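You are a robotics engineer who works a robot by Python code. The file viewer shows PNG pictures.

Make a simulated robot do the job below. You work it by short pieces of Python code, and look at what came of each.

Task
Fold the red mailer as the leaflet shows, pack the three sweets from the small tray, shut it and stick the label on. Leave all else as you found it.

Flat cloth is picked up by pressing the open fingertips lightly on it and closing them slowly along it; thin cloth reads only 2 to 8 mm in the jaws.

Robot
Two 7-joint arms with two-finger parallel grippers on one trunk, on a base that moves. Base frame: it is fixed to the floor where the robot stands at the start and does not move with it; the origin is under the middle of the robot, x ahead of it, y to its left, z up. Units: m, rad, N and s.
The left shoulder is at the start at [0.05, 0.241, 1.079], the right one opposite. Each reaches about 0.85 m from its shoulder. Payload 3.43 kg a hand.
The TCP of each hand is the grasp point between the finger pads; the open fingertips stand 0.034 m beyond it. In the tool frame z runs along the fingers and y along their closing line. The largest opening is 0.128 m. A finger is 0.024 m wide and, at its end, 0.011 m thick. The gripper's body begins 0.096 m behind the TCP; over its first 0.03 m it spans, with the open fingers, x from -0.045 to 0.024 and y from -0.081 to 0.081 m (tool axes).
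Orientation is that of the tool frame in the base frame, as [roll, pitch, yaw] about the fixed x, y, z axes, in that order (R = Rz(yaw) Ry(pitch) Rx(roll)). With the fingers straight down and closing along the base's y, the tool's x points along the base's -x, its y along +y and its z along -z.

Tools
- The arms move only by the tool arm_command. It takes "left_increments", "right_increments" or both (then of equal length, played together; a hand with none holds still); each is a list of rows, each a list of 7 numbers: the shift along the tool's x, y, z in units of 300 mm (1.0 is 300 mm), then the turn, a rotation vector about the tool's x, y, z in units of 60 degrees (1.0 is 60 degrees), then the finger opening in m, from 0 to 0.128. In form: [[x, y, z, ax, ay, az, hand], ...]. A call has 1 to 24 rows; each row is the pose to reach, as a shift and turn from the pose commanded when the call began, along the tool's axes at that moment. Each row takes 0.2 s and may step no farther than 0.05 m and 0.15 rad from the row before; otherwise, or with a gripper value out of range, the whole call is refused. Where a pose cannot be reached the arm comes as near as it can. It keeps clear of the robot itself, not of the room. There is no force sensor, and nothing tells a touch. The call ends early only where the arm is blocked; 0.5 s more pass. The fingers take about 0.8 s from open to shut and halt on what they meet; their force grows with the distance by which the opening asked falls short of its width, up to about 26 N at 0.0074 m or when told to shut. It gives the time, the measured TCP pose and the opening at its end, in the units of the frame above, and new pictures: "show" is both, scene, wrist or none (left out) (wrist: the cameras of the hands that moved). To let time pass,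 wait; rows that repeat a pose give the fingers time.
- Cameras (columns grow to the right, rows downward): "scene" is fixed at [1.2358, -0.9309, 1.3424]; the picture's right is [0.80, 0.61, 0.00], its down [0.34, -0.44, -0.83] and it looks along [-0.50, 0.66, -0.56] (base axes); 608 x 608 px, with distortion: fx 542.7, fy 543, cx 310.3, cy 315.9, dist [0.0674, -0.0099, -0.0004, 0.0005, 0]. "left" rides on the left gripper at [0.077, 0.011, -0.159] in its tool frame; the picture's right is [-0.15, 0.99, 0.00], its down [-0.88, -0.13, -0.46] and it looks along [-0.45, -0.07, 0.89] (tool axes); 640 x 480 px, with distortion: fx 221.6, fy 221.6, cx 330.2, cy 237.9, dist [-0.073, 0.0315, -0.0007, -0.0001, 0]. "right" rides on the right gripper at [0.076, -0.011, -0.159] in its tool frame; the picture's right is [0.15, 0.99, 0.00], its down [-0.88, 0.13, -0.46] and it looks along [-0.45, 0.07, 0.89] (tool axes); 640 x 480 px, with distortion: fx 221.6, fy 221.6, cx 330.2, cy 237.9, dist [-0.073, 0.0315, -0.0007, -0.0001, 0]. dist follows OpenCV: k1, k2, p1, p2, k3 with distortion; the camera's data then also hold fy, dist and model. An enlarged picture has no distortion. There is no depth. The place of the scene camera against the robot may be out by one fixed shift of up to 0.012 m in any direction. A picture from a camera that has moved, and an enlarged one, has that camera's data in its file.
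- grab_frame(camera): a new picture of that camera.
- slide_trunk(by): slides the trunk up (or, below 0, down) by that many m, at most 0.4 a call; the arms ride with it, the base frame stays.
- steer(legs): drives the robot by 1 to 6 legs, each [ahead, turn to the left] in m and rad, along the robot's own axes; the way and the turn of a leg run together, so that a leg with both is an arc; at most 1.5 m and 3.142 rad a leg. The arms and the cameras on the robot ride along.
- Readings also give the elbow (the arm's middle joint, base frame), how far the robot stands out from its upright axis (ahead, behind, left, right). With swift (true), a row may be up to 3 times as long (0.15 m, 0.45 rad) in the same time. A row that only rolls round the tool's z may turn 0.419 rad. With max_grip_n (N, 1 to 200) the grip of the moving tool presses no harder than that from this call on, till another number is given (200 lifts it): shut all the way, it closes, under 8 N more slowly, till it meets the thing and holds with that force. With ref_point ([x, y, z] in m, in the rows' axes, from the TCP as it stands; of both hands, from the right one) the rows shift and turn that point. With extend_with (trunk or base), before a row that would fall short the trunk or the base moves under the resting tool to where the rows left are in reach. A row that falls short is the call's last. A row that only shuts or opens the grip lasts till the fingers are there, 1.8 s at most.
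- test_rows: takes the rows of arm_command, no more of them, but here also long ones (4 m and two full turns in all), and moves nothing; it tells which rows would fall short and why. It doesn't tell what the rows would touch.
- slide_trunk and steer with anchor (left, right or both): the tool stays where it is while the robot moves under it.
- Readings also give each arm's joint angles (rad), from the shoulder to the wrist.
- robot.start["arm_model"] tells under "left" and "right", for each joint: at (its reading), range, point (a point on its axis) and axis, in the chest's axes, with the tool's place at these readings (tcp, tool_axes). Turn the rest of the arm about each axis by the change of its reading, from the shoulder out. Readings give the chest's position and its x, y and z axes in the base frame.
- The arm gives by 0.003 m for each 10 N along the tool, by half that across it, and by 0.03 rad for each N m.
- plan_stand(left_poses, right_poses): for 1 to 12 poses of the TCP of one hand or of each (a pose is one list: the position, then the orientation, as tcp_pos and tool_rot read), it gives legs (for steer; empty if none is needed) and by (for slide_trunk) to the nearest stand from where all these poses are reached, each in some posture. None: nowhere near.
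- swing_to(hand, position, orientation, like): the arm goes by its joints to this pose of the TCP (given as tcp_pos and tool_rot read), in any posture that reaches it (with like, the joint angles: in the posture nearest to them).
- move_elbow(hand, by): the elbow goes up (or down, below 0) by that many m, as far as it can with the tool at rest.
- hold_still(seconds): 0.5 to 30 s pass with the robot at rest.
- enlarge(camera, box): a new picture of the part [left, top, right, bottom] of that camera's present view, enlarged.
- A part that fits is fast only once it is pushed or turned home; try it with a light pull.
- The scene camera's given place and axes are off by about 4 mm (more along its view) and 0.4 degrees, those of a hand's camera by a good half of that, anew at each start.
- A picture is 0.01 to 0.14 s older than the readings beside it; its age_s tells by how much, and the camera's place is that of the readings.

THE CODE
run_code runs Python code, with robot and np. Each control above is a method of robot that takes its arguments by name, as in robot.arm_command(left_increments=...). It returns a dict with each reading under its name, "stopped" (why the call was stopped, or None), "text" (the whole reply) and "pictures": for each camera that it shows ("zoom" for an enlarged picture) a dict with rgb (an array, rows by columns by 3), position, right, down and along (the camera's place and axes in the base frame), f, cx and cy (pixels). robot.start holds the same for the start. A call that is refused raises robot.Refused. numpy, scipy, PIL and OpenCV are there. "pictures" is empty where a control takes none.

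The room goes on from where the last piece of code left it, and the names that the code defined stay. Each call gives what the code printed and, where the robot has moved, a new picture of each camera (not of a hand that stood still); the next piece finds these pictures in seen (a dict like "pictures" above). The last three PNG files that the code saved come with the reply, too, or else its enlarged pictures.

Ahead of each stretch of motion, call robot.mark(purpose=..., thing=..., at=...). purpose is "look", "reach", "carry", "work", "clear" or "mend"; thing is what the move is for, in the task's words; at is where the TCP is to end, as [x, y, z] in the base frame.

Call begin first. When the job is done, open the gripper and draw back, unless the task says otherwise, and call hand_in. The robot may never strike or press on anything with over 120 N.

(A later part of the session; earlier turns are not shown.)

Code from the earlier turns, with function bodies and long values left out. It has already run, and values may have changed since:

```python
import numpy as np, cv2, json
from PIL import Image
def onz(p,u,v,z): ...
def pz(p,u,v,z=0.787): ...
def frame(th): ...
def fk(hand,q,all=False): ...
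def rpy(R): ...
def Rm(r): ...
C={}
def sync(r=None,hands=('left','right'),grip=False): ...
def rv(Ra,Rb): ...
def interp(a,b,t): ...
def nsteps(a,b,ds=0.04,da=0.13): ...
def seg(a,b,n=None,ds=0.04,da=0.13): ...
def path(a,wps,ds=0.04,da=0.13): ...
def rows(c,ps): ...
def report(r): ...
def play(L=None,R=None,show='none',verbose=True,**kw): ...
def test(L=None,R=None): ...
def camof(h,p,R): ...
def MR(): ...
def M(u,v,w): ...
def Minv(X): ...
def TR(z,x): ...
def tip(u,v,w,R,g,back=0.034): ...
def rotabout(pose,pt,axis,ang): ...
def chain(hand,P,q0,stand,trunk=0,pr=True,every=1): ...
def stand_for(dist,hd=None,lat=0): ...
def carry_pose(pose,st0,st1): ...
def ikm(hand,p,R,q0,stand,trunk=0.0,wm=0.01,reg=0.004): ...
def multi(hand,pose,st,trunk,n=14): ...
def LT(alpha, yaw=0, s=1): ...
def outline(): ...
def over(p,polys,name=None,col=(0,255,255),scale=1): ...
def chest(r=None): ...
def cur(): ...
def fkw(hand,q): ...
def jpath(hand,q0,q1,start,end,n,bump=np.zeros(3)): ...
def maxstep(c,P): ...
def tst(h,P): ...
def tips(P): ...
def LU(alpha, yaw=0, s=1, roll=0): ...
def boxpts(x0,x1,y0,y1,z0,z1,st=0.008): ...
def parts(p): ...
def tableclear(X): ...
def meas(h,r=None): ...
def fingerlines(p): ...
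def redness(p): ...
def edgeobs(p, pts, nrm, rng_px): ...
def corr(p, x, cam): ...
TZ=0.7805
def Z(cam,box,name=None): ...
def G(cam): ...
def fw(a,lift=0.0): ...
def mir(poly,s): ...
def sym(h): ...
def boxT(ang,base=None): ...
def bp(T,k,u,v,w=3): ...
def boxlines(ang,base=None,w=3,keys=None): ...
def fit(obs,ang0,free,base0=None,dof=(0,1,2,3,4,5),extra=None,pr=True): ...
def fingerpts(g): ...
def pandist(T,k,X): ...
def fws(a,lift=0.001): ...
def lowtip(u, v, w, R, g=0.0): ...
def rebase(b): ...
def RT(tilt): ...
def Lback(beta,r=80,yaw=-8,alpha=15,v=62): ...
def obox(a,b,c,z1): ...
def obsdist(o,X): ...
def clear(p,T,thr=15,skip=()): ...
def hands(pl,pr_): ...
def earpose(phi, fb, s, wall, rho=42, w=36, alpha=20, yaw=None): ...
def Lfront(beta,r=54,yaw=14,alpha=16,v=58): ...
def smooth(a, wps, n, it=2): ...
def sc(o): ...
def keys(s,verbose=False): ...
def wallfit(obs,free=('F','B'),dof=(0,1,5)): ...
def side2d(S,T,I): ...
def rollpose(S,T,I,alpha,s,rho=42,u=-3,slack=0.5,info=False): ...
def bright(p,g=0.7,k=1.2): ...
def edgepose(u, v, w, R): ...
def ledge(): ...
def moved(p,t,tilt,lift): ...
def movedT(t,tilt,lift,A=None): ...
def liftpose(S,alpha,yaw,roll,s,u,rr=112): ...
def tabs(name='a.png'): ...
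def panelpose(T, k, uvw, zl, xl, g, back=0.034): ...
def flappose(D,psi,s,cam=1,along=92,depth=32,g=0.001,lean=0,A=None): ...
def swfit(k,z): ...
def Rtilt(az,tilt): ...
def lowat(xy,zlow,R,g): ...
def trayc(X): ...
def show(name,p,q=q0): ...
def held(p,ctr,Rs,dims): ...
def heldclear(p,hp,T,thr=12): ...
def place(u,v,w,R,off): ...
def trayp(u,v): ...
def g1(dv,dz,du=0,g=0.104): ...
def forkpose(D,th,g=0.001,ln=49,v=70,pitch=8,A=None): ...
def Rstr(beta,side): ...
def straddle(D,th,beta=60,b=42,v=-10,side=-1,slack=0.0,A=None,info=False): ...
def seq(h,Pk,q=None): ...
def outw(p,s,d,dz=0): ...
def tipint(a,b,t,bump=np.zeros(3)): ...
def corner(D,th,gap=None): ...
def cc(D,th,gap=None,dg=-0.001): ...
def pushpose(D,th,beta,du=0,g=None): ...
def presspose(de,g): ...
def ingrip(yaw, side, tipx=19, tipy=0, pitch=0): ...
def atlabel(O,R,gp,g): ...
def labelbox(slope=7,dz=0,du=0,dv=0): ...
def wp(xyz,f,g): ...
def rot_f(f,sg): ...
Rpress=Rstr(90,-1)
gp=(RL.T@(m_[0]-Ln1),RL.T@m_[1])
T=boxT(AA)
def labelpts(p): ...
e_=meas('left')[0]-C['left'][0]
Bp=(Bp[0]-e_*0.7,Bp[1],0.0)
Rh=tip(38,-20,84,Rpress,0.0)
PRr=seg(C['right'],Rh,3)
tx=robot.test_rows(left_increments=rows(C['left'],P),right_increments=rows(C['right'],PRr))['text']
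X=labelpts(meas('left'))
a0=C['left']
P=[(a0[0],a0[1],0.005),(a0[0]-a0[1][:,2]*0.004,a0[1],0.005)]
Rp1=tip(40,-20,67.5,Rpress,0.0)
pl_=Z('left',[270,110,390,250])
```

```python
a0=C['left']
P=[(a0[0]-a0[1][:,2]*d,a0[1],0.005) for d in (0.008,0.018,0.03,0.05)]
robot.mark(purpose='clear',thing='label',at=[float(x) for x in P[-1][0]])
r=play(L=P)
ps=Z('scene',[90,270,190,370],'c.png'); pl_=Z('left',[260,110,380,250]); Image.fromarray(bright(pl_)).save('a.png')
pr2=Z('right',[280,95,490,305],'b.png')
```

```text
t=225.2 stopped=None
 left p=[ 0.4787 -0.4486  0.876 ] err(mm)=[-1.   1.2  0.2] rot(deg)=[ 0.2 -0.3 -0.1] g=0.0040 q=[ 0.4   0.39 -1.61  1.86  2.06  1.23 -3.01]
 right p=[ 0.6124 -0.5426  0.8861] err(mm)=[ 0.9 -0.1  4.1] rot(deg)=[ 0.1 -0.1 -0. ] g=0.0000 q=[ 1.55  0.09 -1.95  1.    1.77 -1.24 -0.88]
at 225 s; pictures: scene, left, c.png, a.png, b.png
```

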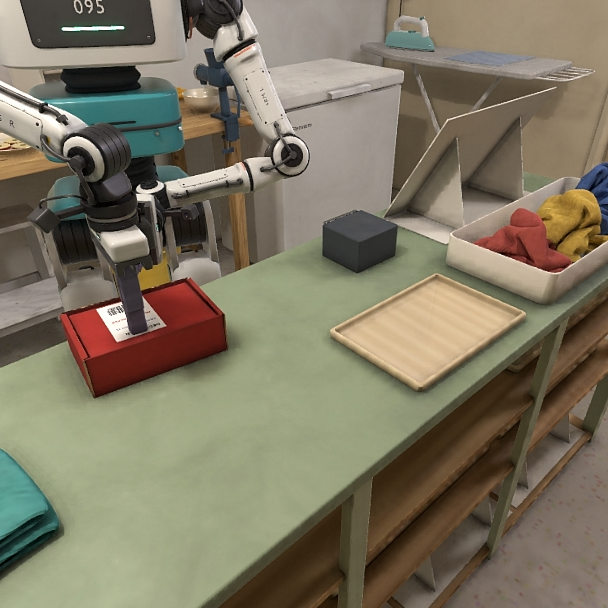

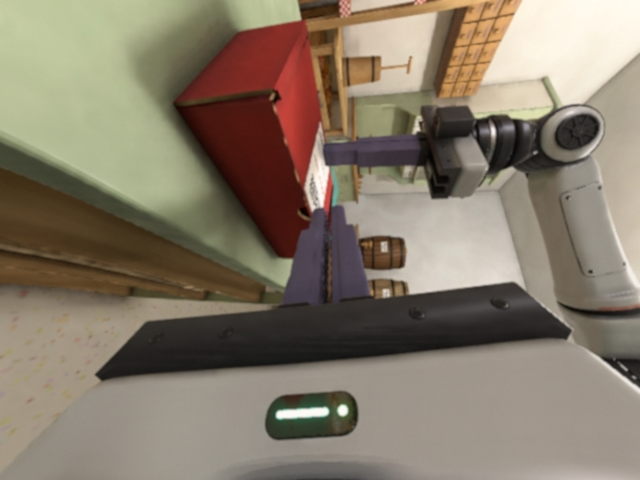

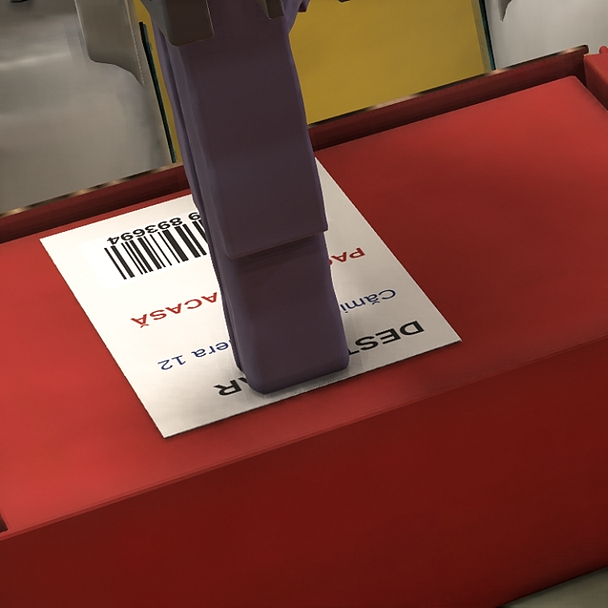

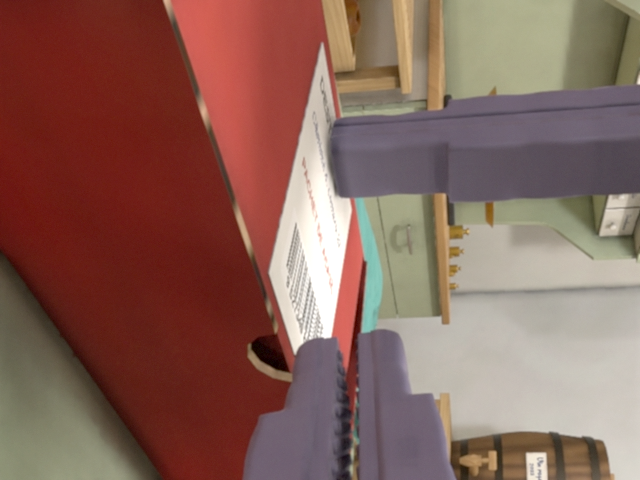

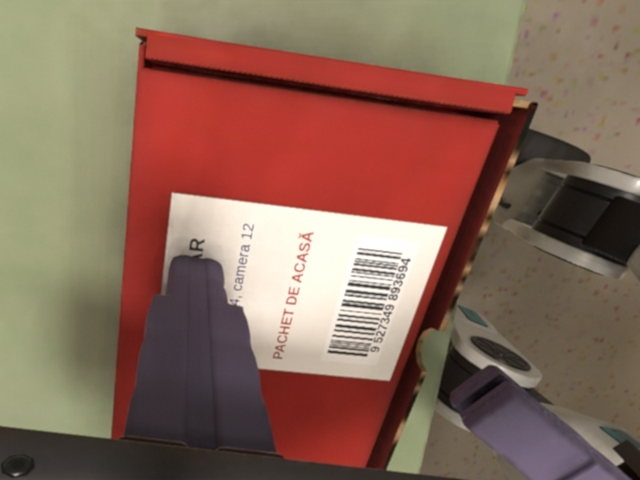

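```python
Xc=np.array([Minv(onz(pr2,*q,TZ+w_/1000)) for q,w_ in (((172,193),69.5),((448,227),65.5),((390,380),65.5))]); print(np.round(Xc,1))
uc=(Xc[0,0]+Xc[1,0])/2; vc=(Xc[1,1]+Xc[2,1])/2+1; print(uc,vc)
Rt=Rstr(88,-1)   # square to the lid, which dips 2 degrees to the front
def surf(u): return 71.6-(51-u)*np.tan(np.radians(2))
def pz(v,d,g): return tip(uc,v,surf(uc)-1.3+d,Rt,g)
PR=[tip(36,-20,77,Rpress,0),pz(vc,7,0),pz(vc,-1,0),pz(vc,-4,0),pz(vc,-4,0),pz(vc,7,0)]
PR+=[pz(vc-11,10,0.066),pz(vc-22,8,0.066),pz(vc-22,6,0.066),pz(vc-22,-1,0.066),pz(vc-22,-5,0.066),pz(vc-22,-5,0.066),pz(vc-20,7,0.066),pz(vc+20,7,0.066),pz(vc+22,-1,0.066),pz(vc+22,-5,0.066),pz(vc+22,-5,0.066)]
a0=C['left']; Lend=(a0[0]+np.array([-0.02,0.19,0.05]),a0[1],0.08)
PL=seg(a0,Lend,7); PL=[(p[0],p[1],0.005 if i<1 else 0.08) for i,p in enumerate(PL)]
print(maxstep(C['right'],PR),[clear(p,T,15) for p in PL],[hands(PL[min(i,6)],b) for i,b in enumerate(PR)])
tx=robot.test_rows(left_increments=rows(C['left'],PL+[PL[-1]]*(len(PR)-7)),right_increments=rows(C['right'],PR))['text']; print(tx)
print([round(float(Minv(pz(vc,0,0.066)[0]+Rt@np.array([0,sy*0.0385,0.034]))[2]),1) for sy in (1,-1)],[round(float(Minv(pz(vc,0,0.066)[0]+Rt@np.array([0,sy*0.0385,0.034]))[0]),1) for sy in (1,-1)])
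```

```text
[[ 55.1 -55.1  69.5]
 [-60.2 -55.7  65.5]
 [-60.2  20.8  65.5]]
-2.51160581610257 -16.426246958623246
(np.float64(0.04), np.float64(0.038)) [{}, {}, {}, {}, {}, {}, {}] [108, 53, 61, 82, 107, 135, 171, 181, 180, 180, 180, 180, 179, 144, 142, 142, 142]
left hand would fall short: row 3, 4, 5, 6, 7, 8, 9, 10, 11, 12, 13, 14, 15, 16, 17 (row 3: the arm would meet the robot's body; short by 0.028 m and 0.0 rad; no clear posture reaches the last pose from here; it does with the base -0.1 m ahead and 0.0 to the left; it does with the tool turned by [-0.157, -0.105, -0.175] rad about the base axes; with extend_with the robot looks for a place from which the rows are in reach)
[67.1, 69.8] [-41.0, 36.0]
at 225 s; pictures: scene
```

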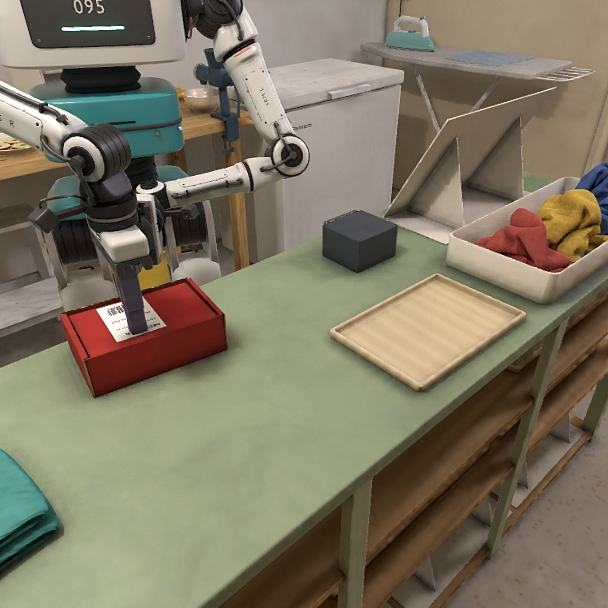

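```python
vc=-18
PR=[tip(36,-20,77,Rpress,0),pz(vc,7,0),pz(vc,-1,0),pz(vc,-4,0),pz(vc,-4,0),pz(vc,7,0)]
PR+=[pz(vc-11,10,0.066),pz(vc-22,8,0.066),pz(vc-22,6,0.066),pz(vc-22,-1,0.066),pz(vc-22,-5,0.066),pz(vc-22,-5,0.066),pz(vc-20,7,0.066),pz(vc+20,7,0.066),pz(vc+22,-1,0.066),pz(vc+22,-5,0.066),pz(vc+22,-5,0.066)]
ok=False
for dxyz in ((0.045,0.21,0.045),(0.06,0.22,0.05),(0.075,0.24,0.05)):
    Lend=(a0[0]+np.array(dxyz),a0[1],0.08)
    PL=seg(a0,Lend,7); PL=[(p[0],p[1],0.005 if i<3 else 0.08) for i,p in enumerate(PL)]
    cl=[clear(p,T,12) for p in PL]
    tx=robot.test_rows(left_increments=rows(C['left'],PL+[PL[-1]]*(len(PR)-7)),right_increments=rows(C['right'],PR))['text']; print(dxyz,cl,tx)
    if 'every row' in tx and not any(cl): ok=True; break
if ok:
    robot.mark(purpose='work',thing='label, pressing it on',at=[float(x) for x in PR[-1][0]])
    r=play(L=PL,R=PR)
    psA=Z('scene',[40,220,240,420],'c.png'); prA=Z('right',[250,75,490,305],'b.png')
```

```text
(0.045, 0.21, 0.045) [{}, {}, {}, {}, {}, {}, {}] left hand would fall short: row 4, 5, 6, 7, 8, 9, 10, 11, 12, 13, 14, 15, 16, 17 (row 4: the arm would meet the robot's body; short by 0.022 m and 0.0 rad; another posture of the arm reaches the last pose; with extend_with the robot looks for a place from which the rows are in reach)
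(0.06, 0.22, 0.05) [{}, {}, {}, {}, {}, {}, {}] left hand would fall short: row 4, 5, 6, 7, 8, 9, 10, 11, 12, 13, 14, 15, 16, 17 (row 4: the arm would meet the robot's body; short by 0.01 m and 0.0 rad; another posture of the arm reaches the last pose; with extend_with the robot looks for a place from which the rows are in reach)
(0.075, 0.24, 0.05) [{}, {}, {}, {}, {}, {}, {}] every row is in reach
t=228.8 stopped=None
 left p=[ 0.5546 -0.2092  0.9269] err(mm)=[-0.1  0.6  1.1] rot(deg)=[ 0.3 -0.3 -0.1] g=0.0799 q=[ 0.34  1.29 -1.69  2.31  1.72  1.13 -2.54]
 right p=[ 0.5793 -0.5053  0.883 ] err(mm)=[ 0.8 -0.1  5.1] rot(deg)=[ 0.1 -0.2  0.1] g=0.0659 q=[ 1.61  0.15 -2.    1.3   1.7  -1.15 -0.65]
at 229 s; pictures: scene, right, left, c.png, b.png
```

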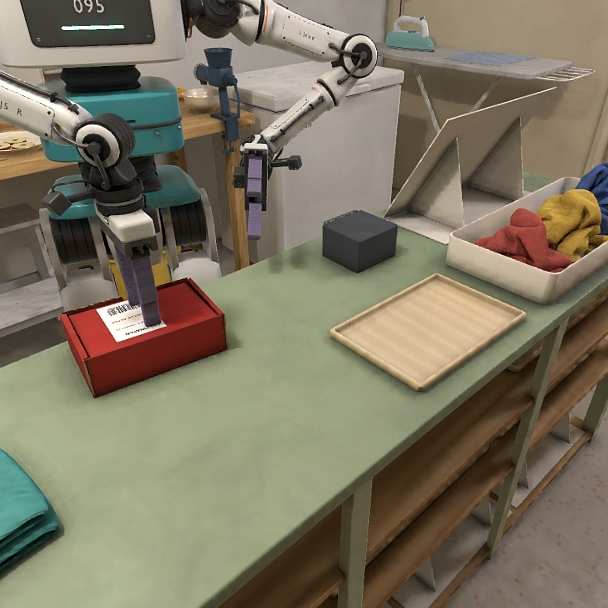

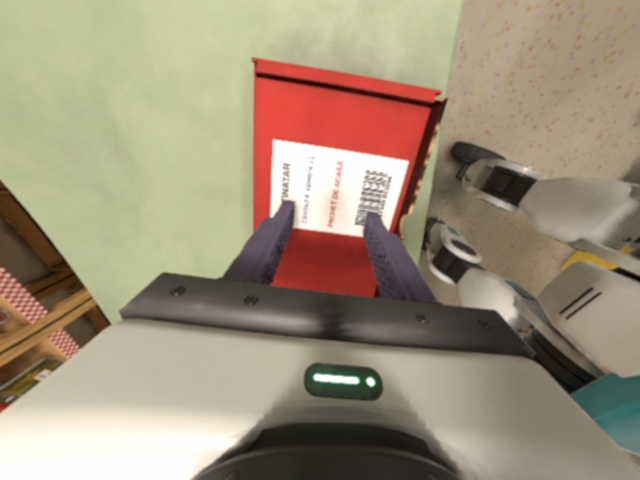

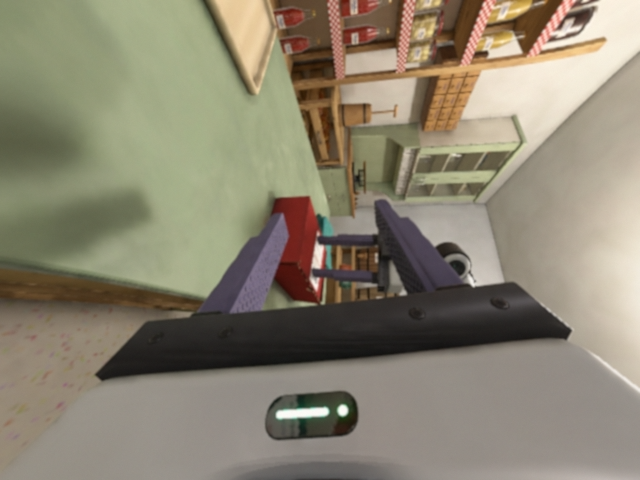

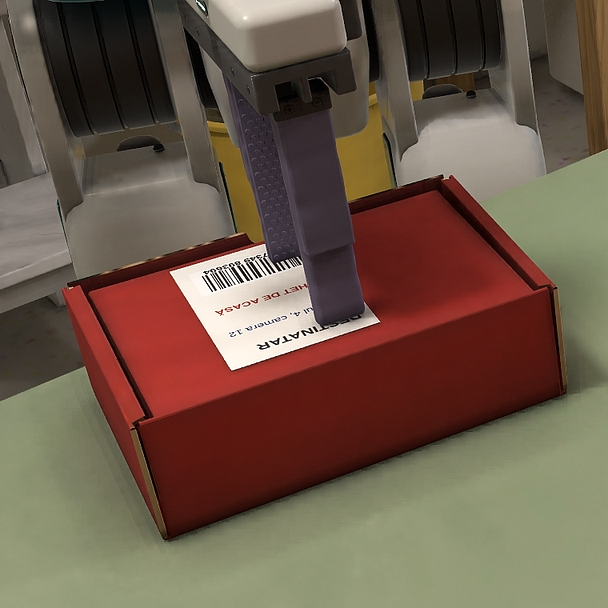

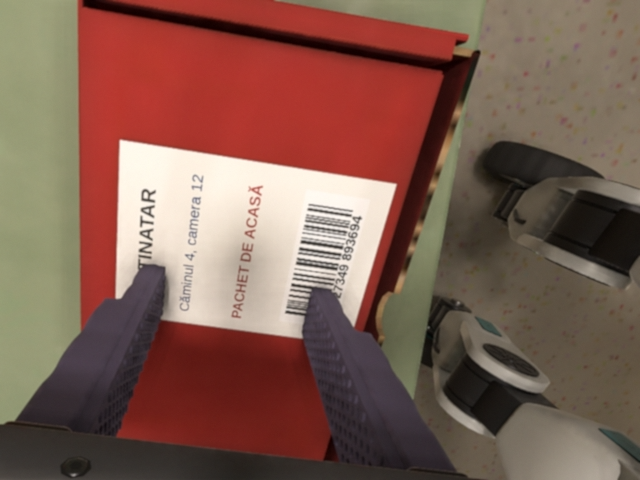

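```python
robot.mark(purpose='work',thing='label, a light pull to check that it sticks',at=[float(x) for x in pz(vc+17.5,-2.3,0.066)[0]])
r=play(R=[pz(vc+22,-2.5,0.066),pz(vc+17.5,-2.5,0.066)])
psB=Z('scene',[40,220,240,420],'c.png'); prB=Z('right',[250,75,490,305],'b.png')
ga=cv2.cvtColor(psA['rgb'],cv2.COLOR_RGB2GRAY).astype(np.float32); gb=cv2.cvtColor(psB['rgb'],cv2.COLOR_RGB2GRAY).astype(np.float32)
for nm,(x_,y_) in (('label corner',(231,368)),('label near corner',(172,272)),('box right top',(135,425)),('box left top',(552,288)),('box right bottom',(165,535))):
    t_=ga[y_-14:y_+14,x_-14:x_+14]; s_=gb[y_-34:y_+34,x_-34:x_+34]; m=cv2.matchTemplate(s_,t_,cv2.TM_CCOEFF_NORMED); _,v_,_,l_=cv2.minMaxLoc(m); print(nm,l_[0]-20,l_[1]-20,round(v_,2))
```

```text
t=229.6 stopped=None
 left p=[ 0.5549 -0.2093  0.9268] err(mm)=[0.2 0.5 1. ] rot(deg)=[ 0.2 -0.2 -0.3] g=0.0799 q=[ 0.34  1.29 -1.69  2.31  1.72  1.13 -2.54]
 right p=[ 0.5793 -0.5074  0.884 ] err(mm)=[2.3 2.  3.6] rot(deg)=[ 0.2 -0.4  0.3] g=0.0662 q=[ 1.61  0.16 -2.    1.31  1.69 -1.15 -0.66]
label corner -1 0 0.98
label near corner 0 0 0.98
box right top -1 0 0.95
box left top -1 0 0.96
box right bottom -1 0 0.99
at 230 s; pictures: scene, c.png, b.png
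```

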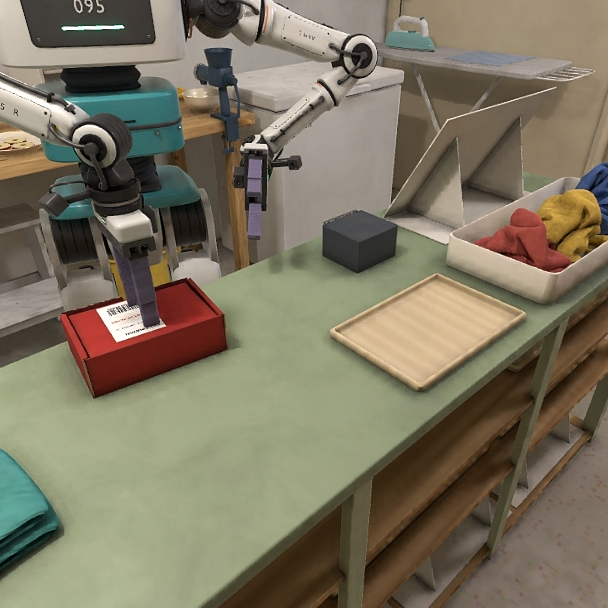

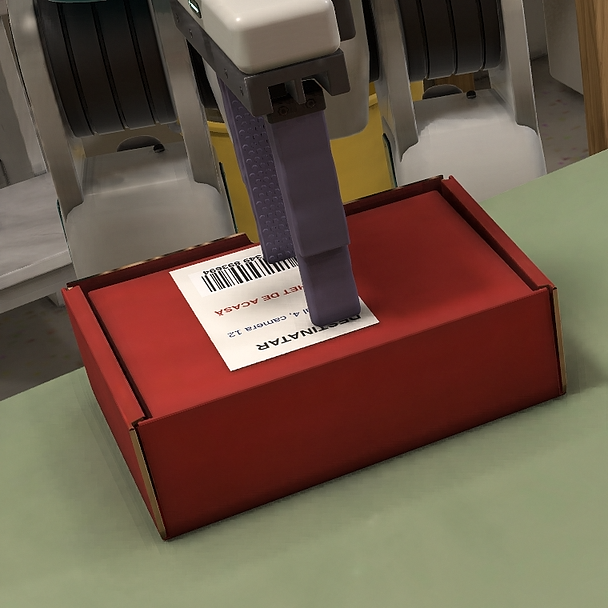

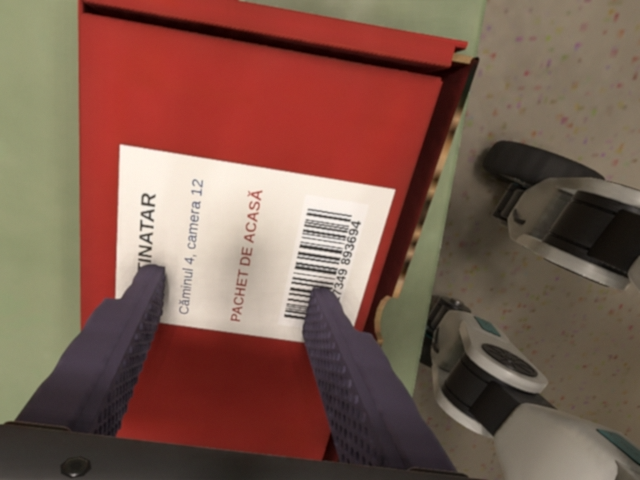

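```python
psC=Z('scene',[90,270,190,370]); 
Image.fromarray(np.hstack([cv2.resize(x_['rgb'][170:470,10:310],None,fx=2,fy=2,interpolation=cv2.INTER_CUBIC) for x_ in (ps,psC)])).save('a.png')
zz=Z('left',[295,225,345,305]); Image.fromarray(bright(zz)).save('b.png')
```

```text
at 230 s; pictures: a.png, b.png
```

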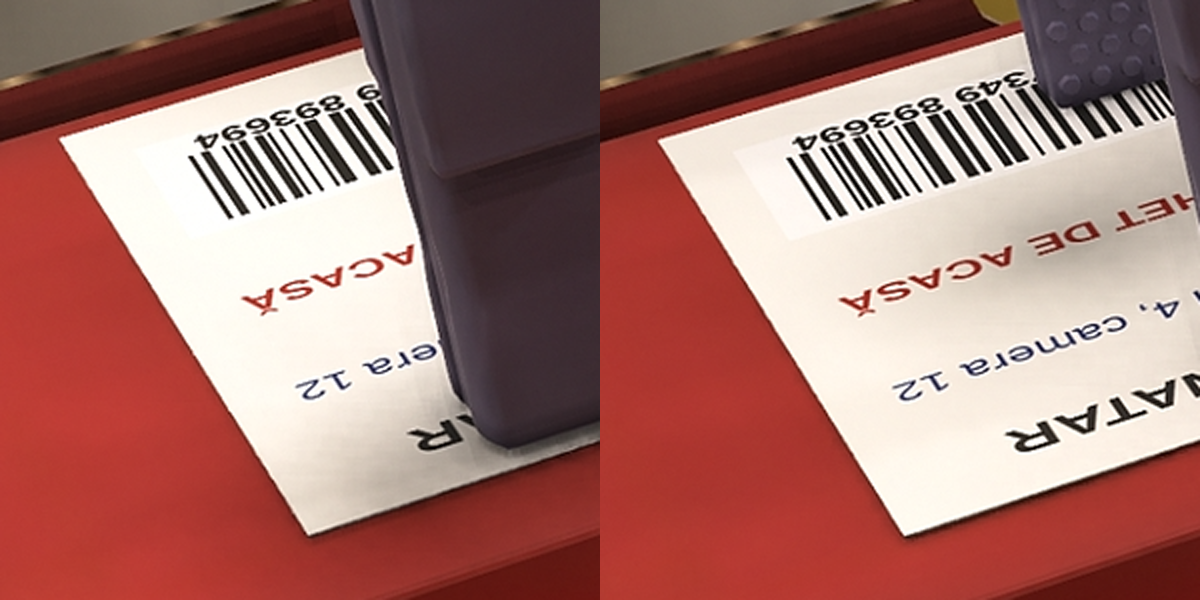

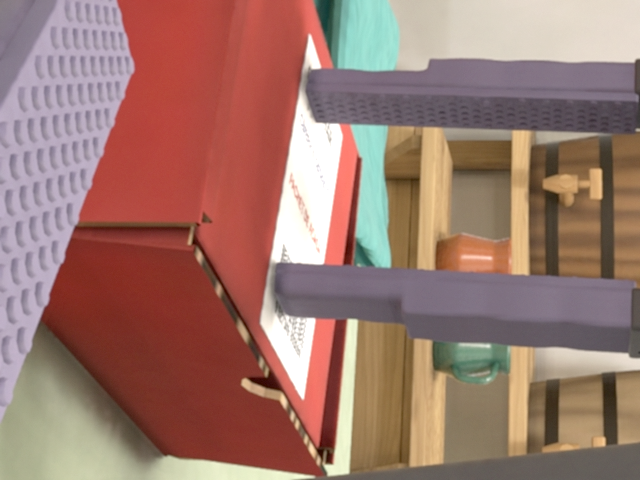

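```python
a0=C['right']; Rend=(a0[0]+MR()@np.array([-0.06,-0.10,0.13]),a0[1],0.08)
P=smooth(a0,[(a0[0]+[0,0,0.05],a0[1],0.066),Rend],6); print(tst('right',P))
robot.mark(purpose='clear',thing='finished mailer',at=[float(x) for x in Rend[0]])
r=play(R=P)
psF=Z('scene',[40,220,240,420],'c.png'); prF=Z('right',[200,160,400,300],'b.png')
s0=robot.start['pictures']['scene']['rgb']; s1=G('scene')['rgb']; Image.fromarray(np.hstack([s0,s1])).save('a.png')
```

```text
every row is in reach
t=231.2 stopped=None
 left p=[ 0.5551 -0.2082  0.9271] err(mm)=[0.4 1.6 1.3] rot(deg)=[ 0.2 -0.2 -0.3] g=0.0799 q=[ 0.34  1.29 -1.69  2.31  1.72  1.13 -2.53]
 right p=[ 0.4875 -0.5836  1.0108] err(mm)=[ 0.7 -0.3  0.4] rot(deg)=[ 0.2 -0.1 -0.2] g=0.0802 q=[ 1.89  0.58 -1.93  1.74  1.78 -1.33 -0.68]
at 231 s; pictures: scene, right, c.png, b.png, a.png
```

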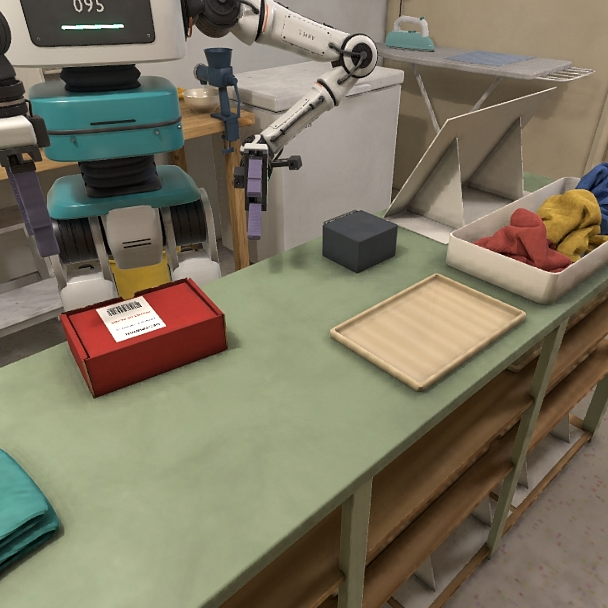

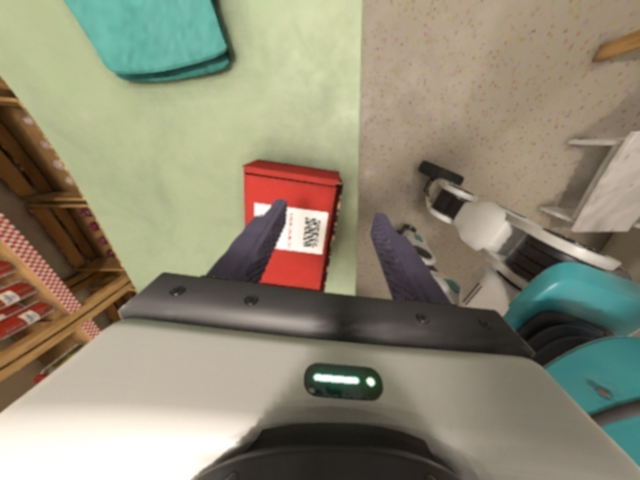

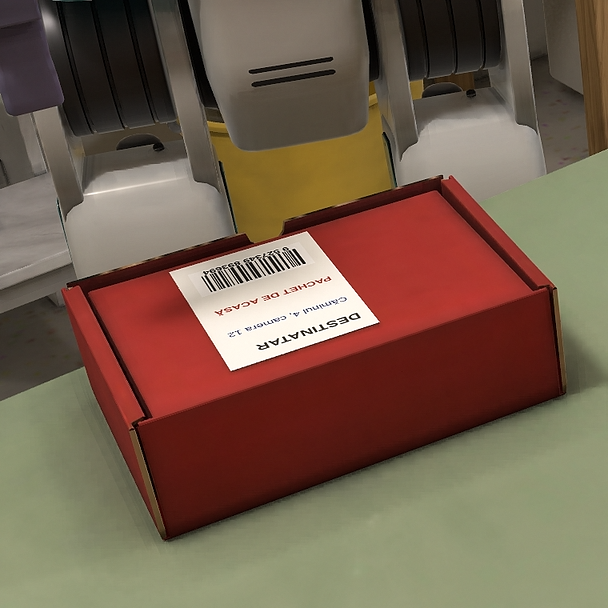

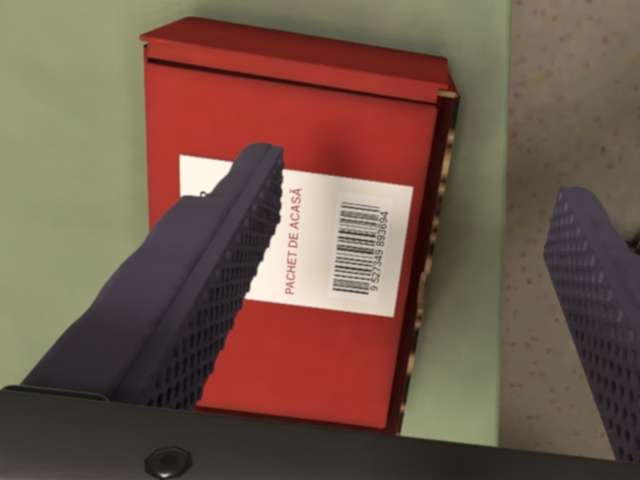

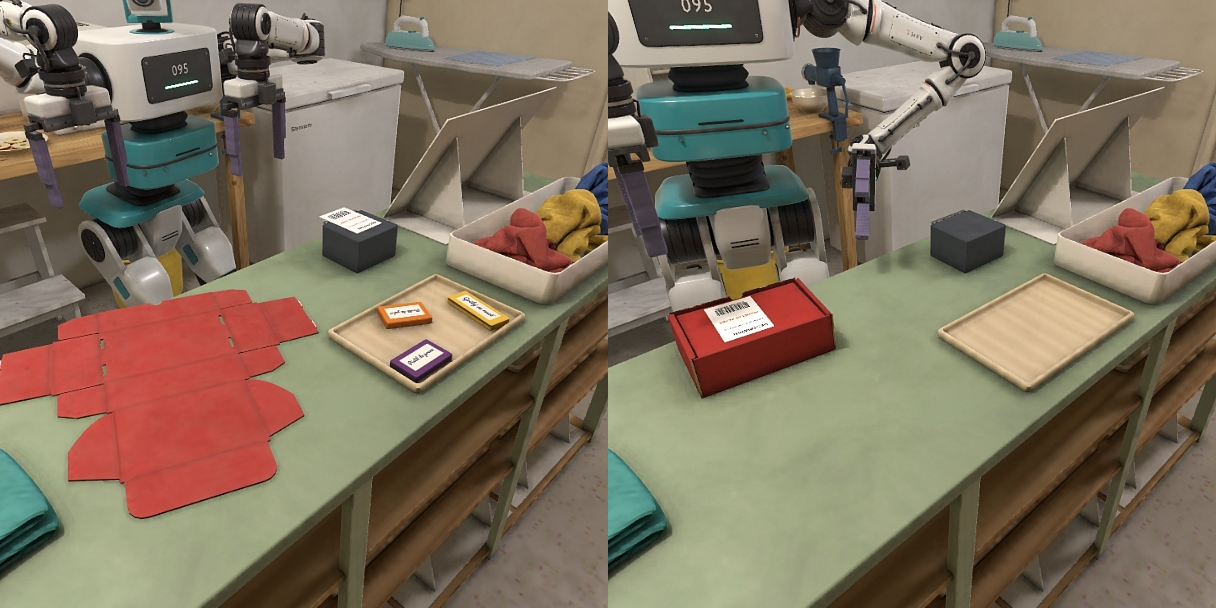

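Request:
hand_in()

```text
Handed in.
```

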